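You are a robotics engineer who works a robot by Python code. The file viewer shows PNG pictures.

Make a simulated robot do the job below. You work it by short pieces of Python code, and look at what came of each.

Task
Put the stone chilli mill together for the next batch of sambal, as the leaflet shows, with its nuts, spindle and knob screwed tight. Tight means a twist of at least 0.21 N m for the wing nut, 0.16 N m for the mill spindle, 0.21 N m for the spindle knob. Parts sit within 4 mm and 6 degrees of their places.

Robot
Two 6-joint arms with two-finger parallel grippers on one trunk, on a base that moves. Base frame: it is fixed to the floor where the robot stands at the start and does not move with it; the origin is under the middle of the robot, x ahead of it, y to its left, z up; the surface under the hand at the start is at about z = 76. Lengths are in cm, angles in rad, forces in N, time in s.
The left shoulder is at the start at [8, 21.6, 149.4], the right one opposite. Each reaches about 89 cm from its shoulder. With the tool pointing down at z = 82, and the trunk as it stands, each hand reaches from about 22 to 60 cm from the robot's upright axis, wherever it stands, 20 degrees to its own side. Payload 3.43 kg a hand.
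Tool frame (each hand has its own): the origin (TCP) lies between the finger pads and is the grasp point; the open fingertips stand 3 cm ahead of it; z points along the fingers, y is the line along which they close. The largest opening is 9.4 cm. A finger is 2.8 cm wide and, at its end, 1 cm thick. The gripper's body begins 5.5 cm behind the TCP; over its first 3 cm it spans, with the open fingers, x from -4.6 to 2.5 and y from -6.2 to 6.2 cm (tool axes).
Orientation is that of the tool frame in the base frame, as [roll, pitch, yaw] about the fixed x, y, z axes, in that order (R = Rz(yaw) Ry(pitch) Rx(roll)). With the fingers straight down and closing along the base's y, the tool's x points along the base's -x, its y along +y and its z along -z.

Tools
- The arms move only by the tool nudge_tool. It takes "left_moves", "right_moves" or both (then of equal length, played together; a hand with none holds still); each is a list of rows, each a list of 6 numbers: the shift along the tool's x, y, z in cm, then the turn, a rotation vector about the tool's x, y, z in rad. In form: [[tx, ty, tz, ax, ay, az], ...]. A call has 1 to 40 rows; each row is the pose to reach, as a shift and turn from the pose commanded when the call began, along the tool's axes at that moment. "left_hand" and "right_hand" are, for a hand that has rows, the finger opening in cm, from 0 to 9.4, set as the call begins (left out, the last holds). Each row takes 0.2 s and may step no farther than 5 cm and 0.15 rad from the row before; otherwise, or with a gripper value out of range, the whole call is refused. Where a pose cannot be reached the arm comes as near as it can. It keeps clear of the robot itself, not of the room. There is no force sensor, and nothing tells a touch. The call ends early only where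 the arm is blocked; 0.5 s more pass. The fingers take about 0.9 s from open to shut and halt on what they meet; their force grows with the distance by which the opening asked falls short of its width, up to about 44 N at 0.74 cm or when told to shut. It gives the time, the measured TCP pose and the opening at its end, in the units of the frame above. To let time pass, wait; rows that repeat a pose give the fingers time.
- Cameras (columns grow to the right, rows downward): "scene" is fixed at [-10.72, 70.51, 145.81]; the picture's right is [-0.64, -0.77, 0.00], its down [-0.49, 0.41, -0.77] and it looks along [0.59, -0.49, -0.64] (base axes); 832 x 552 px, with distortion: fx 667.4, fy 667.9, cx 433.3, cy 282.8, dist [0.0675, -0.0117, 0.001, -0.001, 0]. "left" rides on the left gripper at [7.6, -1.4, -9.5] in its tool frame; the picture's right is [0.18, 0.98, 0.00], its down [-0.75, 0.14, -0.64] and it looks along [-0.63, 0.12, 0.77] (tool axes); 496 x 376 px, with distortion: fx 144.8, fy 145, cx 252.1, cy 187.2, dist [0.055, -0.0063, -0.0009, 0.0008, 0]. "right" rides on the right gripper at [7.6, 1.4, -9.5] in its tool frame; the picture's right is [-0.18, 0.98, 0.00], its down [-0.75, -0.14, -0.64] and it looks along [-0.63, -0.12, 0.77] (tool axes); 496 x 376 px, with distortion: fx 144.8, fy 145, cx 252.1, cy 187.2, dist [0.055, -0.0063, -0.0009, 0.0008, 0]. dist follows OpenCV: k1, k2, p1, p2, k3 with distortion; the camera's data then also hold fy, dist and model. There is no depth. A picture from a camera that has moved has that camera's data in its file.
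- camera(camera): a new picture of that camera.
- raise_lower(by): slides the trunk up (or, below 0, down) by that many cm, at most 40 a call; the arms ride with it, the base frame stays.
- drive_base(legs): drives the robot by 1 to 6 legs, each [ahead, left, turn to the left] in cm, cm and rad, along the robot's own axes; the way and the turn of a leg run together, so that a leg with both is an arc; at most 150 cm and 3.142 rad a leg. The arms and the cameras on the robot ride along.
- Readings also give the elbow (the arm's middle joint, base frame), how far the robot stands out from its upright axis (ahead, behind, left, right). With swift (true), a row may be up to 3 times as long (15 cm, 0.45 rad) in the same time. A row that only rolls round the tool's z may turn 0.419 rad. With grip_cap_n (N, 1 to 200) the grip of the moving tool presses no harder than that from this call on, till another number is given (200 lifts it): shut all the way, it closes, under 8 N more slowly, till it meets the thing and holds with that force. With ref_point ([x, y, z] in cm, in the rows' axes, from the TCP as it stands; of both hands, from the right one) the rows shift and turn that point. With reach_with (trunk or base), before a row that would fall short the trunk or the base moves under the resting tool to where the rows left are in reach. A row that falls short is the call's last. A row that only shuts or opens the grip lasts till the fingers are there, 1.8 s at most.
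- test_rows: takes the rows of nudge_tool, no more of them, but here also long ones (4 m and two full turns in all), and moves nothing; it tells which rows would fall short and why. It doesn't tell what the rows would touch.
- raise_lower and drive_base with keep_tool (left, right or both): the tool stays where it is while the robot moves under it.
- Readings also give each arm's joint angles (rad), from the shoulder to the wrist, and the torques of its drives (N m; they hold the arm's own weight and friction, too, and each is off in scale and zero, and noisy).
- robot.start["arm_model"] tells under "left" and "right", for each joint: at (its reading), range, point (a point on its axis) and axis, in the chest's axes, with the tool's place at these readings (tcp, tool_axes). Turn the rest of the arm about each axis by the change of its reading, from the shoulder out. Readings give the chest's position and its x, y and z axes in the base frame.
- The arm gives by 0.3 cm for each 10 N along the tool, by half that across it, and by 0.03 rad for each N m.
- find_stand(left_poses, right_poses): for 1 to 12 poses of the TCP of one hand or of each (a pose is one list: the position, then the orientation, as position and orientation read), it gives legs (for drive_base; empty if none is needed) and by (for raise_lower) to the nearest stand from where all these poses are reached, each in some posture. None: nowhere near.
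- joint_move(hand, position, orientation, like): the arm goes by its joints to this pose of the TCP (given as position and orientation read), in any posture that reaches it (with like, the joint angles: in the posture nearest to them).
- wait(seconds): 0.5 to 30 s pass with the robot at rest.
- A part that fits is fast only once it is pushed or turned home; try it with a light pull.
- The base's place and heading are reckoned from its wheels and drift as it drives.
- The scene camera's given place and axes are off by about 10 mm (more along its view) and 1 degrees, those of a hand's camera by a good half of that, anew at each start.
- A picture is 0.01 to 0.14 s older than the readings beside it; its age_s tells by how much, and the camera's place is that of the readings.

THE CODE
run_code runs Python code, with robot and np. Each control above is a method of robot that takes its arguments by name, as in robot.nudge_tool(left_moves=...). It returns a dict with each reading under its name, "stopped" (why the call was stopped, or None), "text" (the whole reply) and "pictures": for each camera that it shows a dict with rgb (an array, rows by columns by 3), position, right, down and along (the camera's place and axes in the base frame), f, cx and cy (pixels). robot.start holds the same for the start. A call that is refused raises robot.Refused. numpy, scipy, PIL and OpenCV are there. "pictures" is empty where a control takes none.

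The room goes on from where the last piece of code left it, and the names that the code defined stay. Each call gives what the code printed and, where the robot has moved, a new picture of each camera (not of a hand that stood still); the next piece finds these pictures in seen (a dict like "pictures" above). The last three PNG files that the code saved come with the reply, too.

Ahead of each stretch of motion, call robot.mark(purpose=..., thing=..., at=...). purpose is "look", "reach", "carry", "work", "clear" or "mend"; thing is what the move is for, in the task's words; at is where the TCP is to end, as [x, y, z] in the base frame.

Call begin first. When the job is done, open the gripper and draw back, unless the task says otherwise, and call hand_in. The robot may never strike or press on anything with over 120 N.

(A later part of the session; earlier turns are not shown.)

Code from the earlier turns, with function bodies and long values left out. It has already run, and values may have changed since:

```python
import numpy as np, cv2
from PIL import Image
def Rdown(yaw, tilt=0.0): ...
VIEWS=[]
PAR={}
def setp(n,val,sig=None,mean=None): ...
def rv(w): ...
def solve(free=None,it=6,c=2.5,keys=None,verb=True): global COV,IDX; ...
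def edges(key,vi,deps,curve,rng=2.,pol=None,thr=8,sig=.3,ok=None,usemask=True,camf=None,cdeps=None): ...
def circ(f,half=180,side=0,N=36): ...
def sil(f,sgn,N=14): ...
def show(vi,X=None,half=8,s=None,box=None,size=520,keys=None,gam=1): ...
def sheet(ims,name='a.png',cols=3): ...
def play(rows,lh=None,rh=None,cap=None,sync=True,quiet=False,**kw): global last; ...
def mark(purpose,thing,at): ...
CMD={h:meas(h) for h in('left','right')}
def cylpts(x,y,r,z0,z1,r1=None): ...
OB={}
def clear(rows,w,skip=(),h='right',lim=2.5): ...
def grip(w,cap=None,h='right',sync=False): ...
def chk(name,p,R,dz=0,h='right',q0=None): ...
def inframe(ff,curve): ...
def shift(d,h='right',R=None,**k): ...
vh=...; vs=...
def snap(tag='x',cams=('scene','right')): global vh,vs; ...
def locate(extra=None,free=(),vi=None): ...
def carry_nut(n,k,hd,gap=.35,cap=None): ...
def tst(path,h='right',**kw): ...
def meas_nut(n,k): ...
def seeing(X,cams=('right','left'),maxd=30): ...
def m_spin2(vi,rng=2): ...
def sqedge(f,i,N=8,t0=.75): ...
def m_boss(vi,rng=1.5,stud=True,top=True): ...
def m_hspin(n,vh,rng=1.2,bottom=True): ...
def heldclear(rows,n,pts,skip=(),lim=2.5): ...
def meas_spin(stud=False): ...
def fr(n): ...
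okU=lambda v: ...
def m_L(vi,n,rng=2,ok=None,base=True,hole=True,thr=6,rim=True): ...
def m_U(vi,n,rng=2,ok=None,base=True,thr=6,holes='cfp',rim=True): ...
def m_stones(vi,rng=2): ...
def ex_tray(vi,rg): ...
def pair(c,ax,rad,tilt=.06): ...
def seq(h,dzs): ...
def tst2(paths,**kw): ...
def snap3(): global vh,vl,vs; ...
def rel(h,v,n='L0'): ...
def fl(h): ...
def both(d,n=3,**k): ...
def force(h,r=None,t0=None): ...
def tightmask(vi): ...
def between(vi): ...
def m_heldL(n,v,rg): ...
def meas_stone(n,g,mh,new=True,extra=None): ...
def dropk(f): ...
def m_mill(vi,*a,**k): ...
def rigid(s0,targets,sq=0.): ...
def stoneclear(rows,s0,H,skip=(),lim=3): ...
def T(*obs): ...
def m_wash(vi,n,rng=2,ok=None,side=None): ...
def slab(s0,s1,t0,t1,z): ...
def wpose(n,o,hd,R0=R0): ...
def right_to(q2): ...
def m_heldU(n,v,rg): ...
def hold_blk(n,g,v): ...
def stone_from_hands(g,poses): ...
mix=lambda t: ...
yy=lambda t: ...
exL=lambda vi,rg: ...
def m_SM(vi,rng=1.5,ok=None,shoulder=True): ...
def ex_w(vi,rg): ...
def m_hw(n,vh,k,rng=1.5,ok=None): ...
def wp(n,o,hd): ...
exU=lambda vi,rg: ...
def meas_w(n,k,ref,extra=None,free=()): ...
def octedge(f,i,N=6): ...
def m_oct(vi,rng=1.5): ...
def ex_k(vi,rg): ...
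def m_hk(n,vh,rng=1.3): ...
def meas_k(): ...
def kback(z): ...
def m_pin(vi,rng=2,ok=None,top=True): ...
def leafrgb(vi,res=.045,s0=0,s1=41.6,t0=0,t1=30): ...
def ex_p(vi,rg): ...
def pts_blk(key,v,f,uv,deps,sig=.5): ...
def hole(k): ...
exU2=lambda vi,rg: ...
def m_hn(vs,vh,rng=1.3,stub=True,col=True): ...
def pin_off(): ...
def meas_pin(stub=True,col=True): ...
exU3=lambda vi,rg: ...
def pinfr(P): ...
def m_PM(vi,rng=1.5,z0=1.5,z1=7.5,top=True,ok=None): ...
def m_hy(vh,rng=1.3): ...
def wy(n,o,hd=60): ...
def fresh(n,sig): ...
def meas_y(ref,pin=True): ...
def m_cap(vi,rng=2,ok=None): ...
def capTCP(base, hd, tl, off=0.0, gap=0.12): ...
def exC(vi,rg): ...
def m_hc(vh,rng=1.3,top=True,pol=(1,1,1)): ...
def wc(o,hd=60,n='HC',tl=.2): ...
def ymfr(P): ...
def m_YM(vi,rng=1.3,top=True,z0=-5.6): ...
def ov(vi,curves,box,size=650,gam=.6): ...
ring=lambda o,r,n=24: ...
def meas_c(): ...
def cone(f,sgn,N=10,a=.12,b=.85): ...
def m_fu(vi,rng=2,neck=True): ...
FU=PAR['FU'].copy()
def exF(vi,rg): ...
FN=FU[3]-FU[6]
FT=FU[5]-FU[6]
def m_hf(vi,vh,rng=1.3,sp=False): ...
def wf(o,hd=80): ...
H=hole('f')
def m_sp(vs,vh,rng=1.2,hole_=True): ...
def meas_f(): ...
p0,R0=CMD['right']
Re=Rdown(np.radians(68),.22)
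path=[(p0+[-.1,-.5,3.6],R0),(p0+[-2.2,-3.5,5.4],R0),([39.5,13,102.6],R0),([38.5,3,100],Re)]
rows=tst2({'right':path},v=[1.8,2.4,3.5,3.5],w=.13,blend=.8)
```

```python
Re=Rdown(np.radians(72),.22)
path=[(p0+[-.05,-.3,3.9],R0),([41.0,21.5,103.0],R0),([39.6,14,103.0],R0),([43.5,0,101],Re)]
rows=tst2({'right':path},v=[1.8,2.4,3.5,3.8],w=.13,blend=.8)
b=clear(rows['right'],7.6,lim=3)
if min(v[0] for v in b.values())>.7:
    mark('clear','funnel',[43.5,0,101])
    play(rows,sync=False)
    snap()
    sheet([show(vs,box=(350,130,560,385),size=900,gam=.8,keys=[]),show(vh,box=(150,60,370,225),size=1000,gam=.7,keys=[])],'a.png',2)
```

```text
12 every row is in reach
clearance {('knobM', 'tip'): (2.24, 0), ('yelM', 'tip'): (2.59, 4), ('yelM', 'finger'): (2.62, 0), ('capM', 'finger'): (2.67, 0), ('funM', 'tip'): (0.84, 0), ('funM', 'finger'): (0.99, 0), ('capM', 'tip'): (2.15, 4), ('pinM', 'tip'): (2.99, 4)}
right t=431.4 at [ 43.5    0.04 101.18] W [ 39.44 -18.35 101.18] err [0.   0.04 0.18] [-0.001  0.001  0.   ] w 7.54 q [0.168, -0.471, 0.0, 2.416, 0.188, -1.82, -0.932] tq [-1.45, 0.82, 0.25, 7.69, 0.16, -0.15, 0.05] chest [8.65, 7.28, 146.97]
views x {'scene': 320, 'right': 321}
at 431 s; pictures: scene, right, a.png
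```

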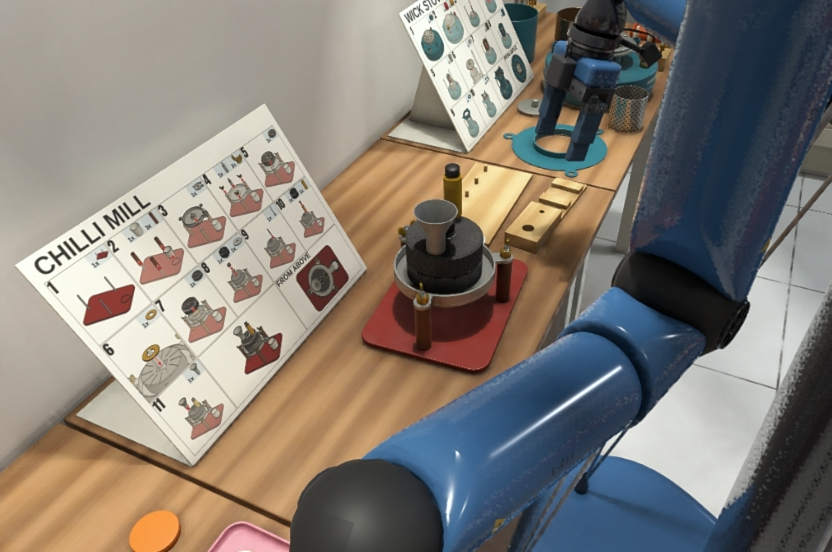

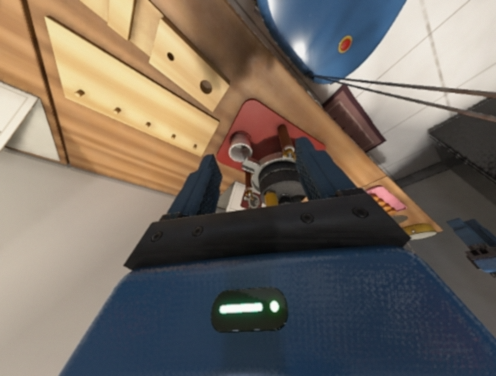

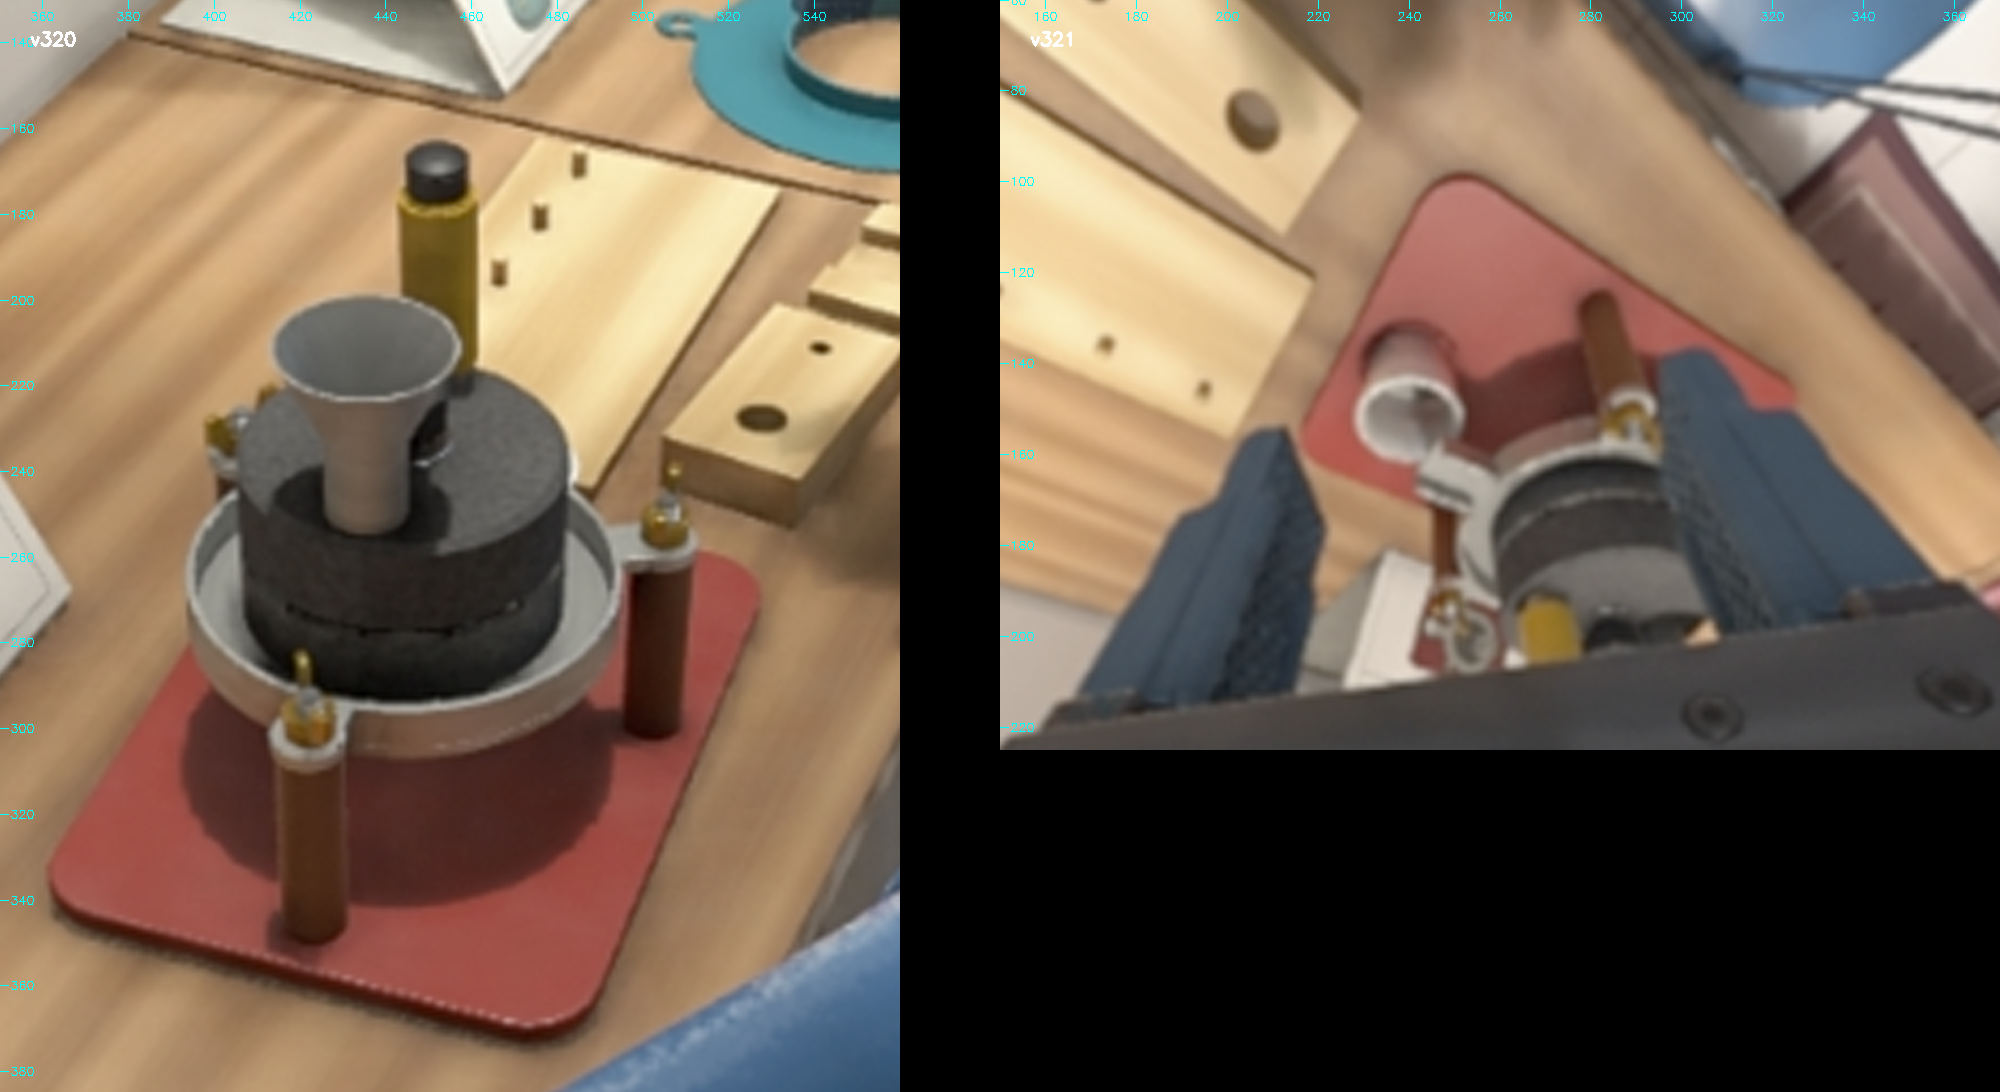

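```python
setp('FM',[*PAR['FH'][:2],90.35,0,0],(.3,.3,.3,.05,.05))
def fmfr(P): y=P['FM']; return y[:3].copy(),rv(np.array([y[3],y[4],0]))
locate(None,vi=319)
for it in range(3):
    for vi in(319,320):
        edges('FMt',vi,['FM'],inframe(fmfr,circ(lambda P:(0,0,FT,FU[4]),75,180,16)),1.5,thr=4,usemask=False)
        edges('FMb',vi,['FM'],inframe(fmfr,circ(lambda P:(0,0,0,FU[2]),70,0,12)),1.5,thr=2.5,usemask=False)
        for sg in(1,-1): edges('FMn%d'%sg,vi,['FM'],inframe(fmfr,sil(lambda P:(0,0,FU[2],.15,1.0 if vi==319 else 2.4),sg,5)),1.5,thr=2.5,usemask=False)
    solve(['FM'],verb=False)
print('funnel',PAR['FM'],'hole',PAR['FH'],hole('f'),'tilt deg',np.degrees(np.hypot(*PAR['FM'][3:])),'stone',PAR['UM'])
a=robot.start['pictures']['scene']['rgb']; b=VIEWS[vs]['rgb']
Image.fromarray(np.hstack([a,b])).save('a.png')
l=robot.camera(camera='left')['pictures']['left']['rgb']; Image.fromarray(l).resize((992,752),Image.LANCZOS).save('b.png')
```

```text
funnel [44.303 23.607 90.367 -0.022 -0.061] hole [44.246 23.569  1.023] [44.297 23.605 90.343] tilt deg 3.7346544638690196 stone [46.073 20.476 86.783 -0.005  0.005  0.523]
at 431 s; pictures: a.png, b.png
```

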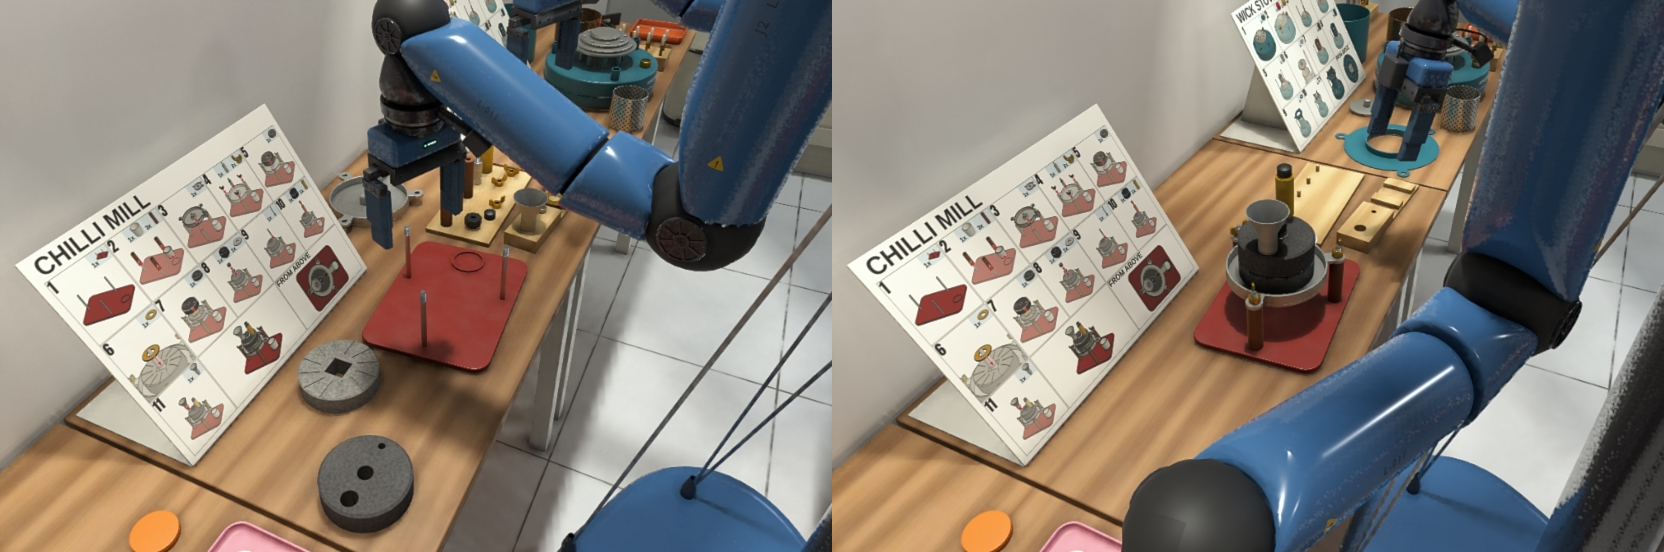

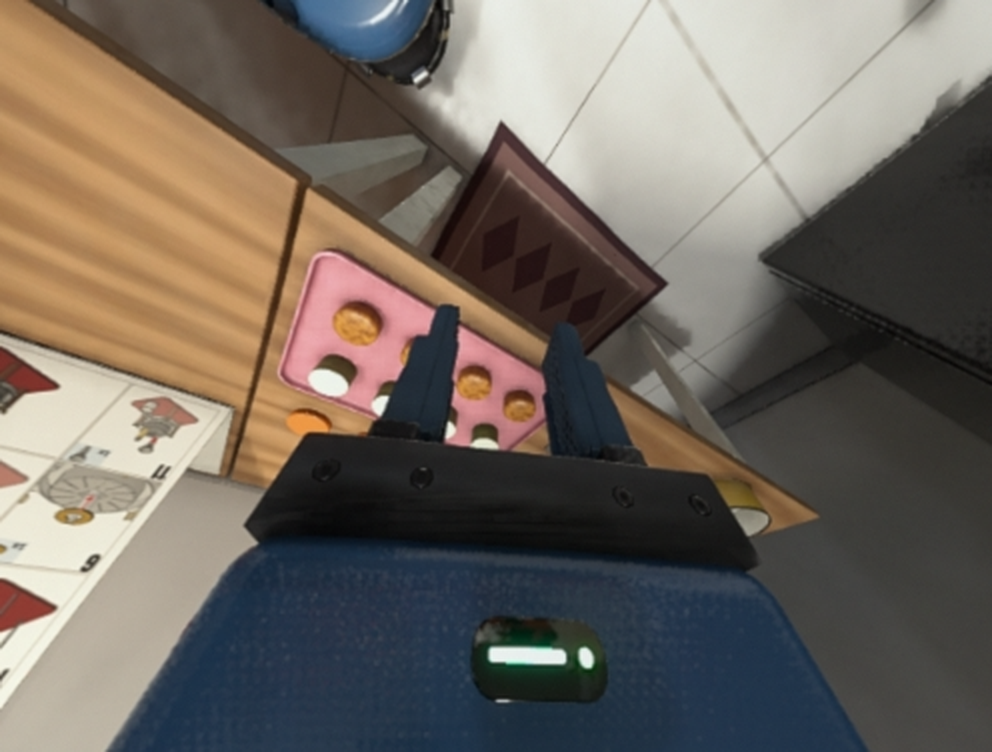

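```python
ims=[show(319,box=(205,105,305,205),size=480,gam=.6,keys=['FM']),show(320,box=(405,192,467,260),size=440,gam=.7,keys=['FM'])]
dropk(lambda k:k[0]=='e' and k[1].startswith('FM'))
setp('FM',[44.28,23.6,90.35,0,0],(.3,.3,.3,.05,.05))
for it in range(5):
    rg=2.5 if it<2 else 1.3
    for vi in(319,320):
        edges('FMt',vi,['FM'],inframe(fmfr,circ(lambda P:(0,0,FT,FU[4]),N=36)) if vi==320 else inframe(fmfr,circ(lambda P:(0,0,FT,FU[4]),110,180,24)),rg,thr=4,usemask=False)
        edges('FMb',vi,['FM'],inframe(fmfr,circ(lambda P:(0,0,0,FU[2]),70,0,12)),rg,thr=2.5,pol=(-1,-1,-1),usemask=False)
        for sg in(1,-1): edges('FMn%d'%sg,vi,['FM'],inframe(fmfr,sil(lambda P:(0,0,FU[2],.15,1.0 if vi==319 else 2.4),sg,5)),rg,thr=2.5,usemask=False)
    solve(['FM'],verb=it==4)
print(PAR['FM'],np.degrees(np.hypot(*PAR['FM'][3:])))
ims+=[show(319,box=(205,105,305,205),size=480,gam=.6,keys=['FM']),show(320,box=(405,192,467,260),size=440,gam=.7,keys=['FM'])]
sheet(ims,'a.png',4)
```

```text
rms 0.73 N 103
[43.987 23.896 90.547  0.035  0.005] 2.0495094958926576
at 431 s; pictures: a.png
```

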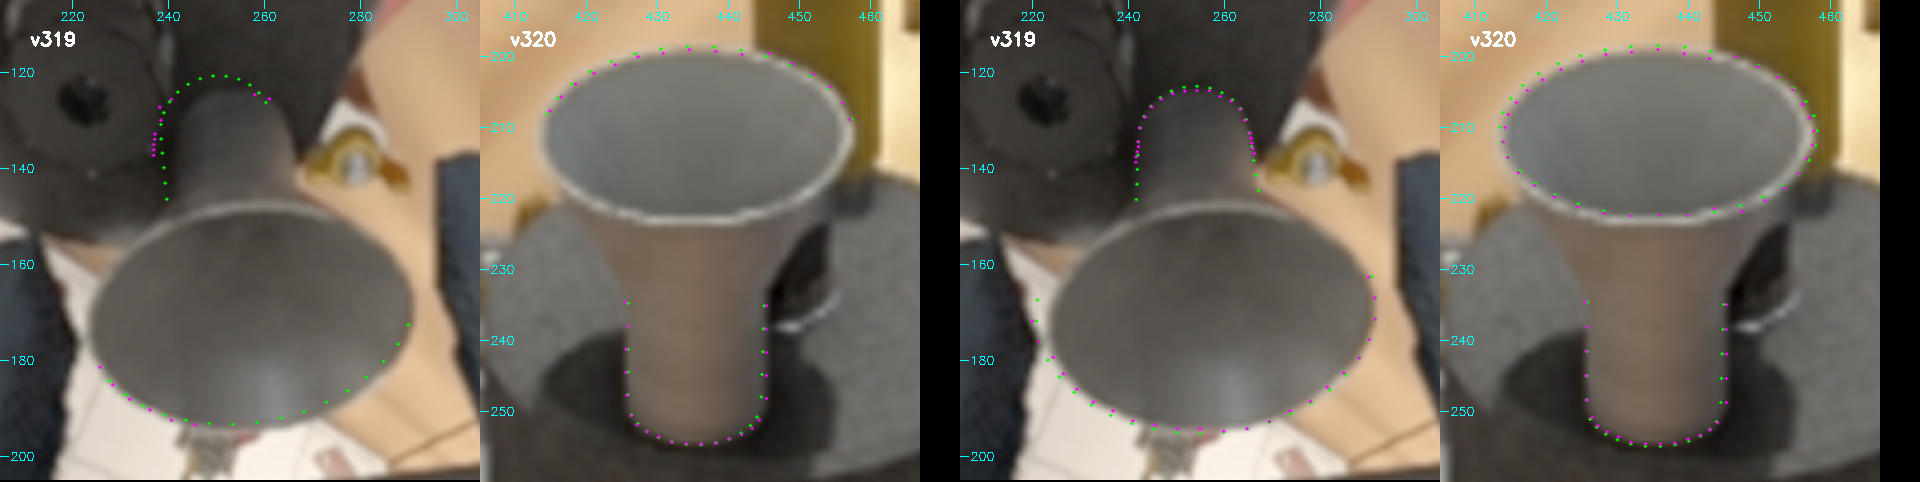

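Request:
hand_in()

```text
Handed in.
```

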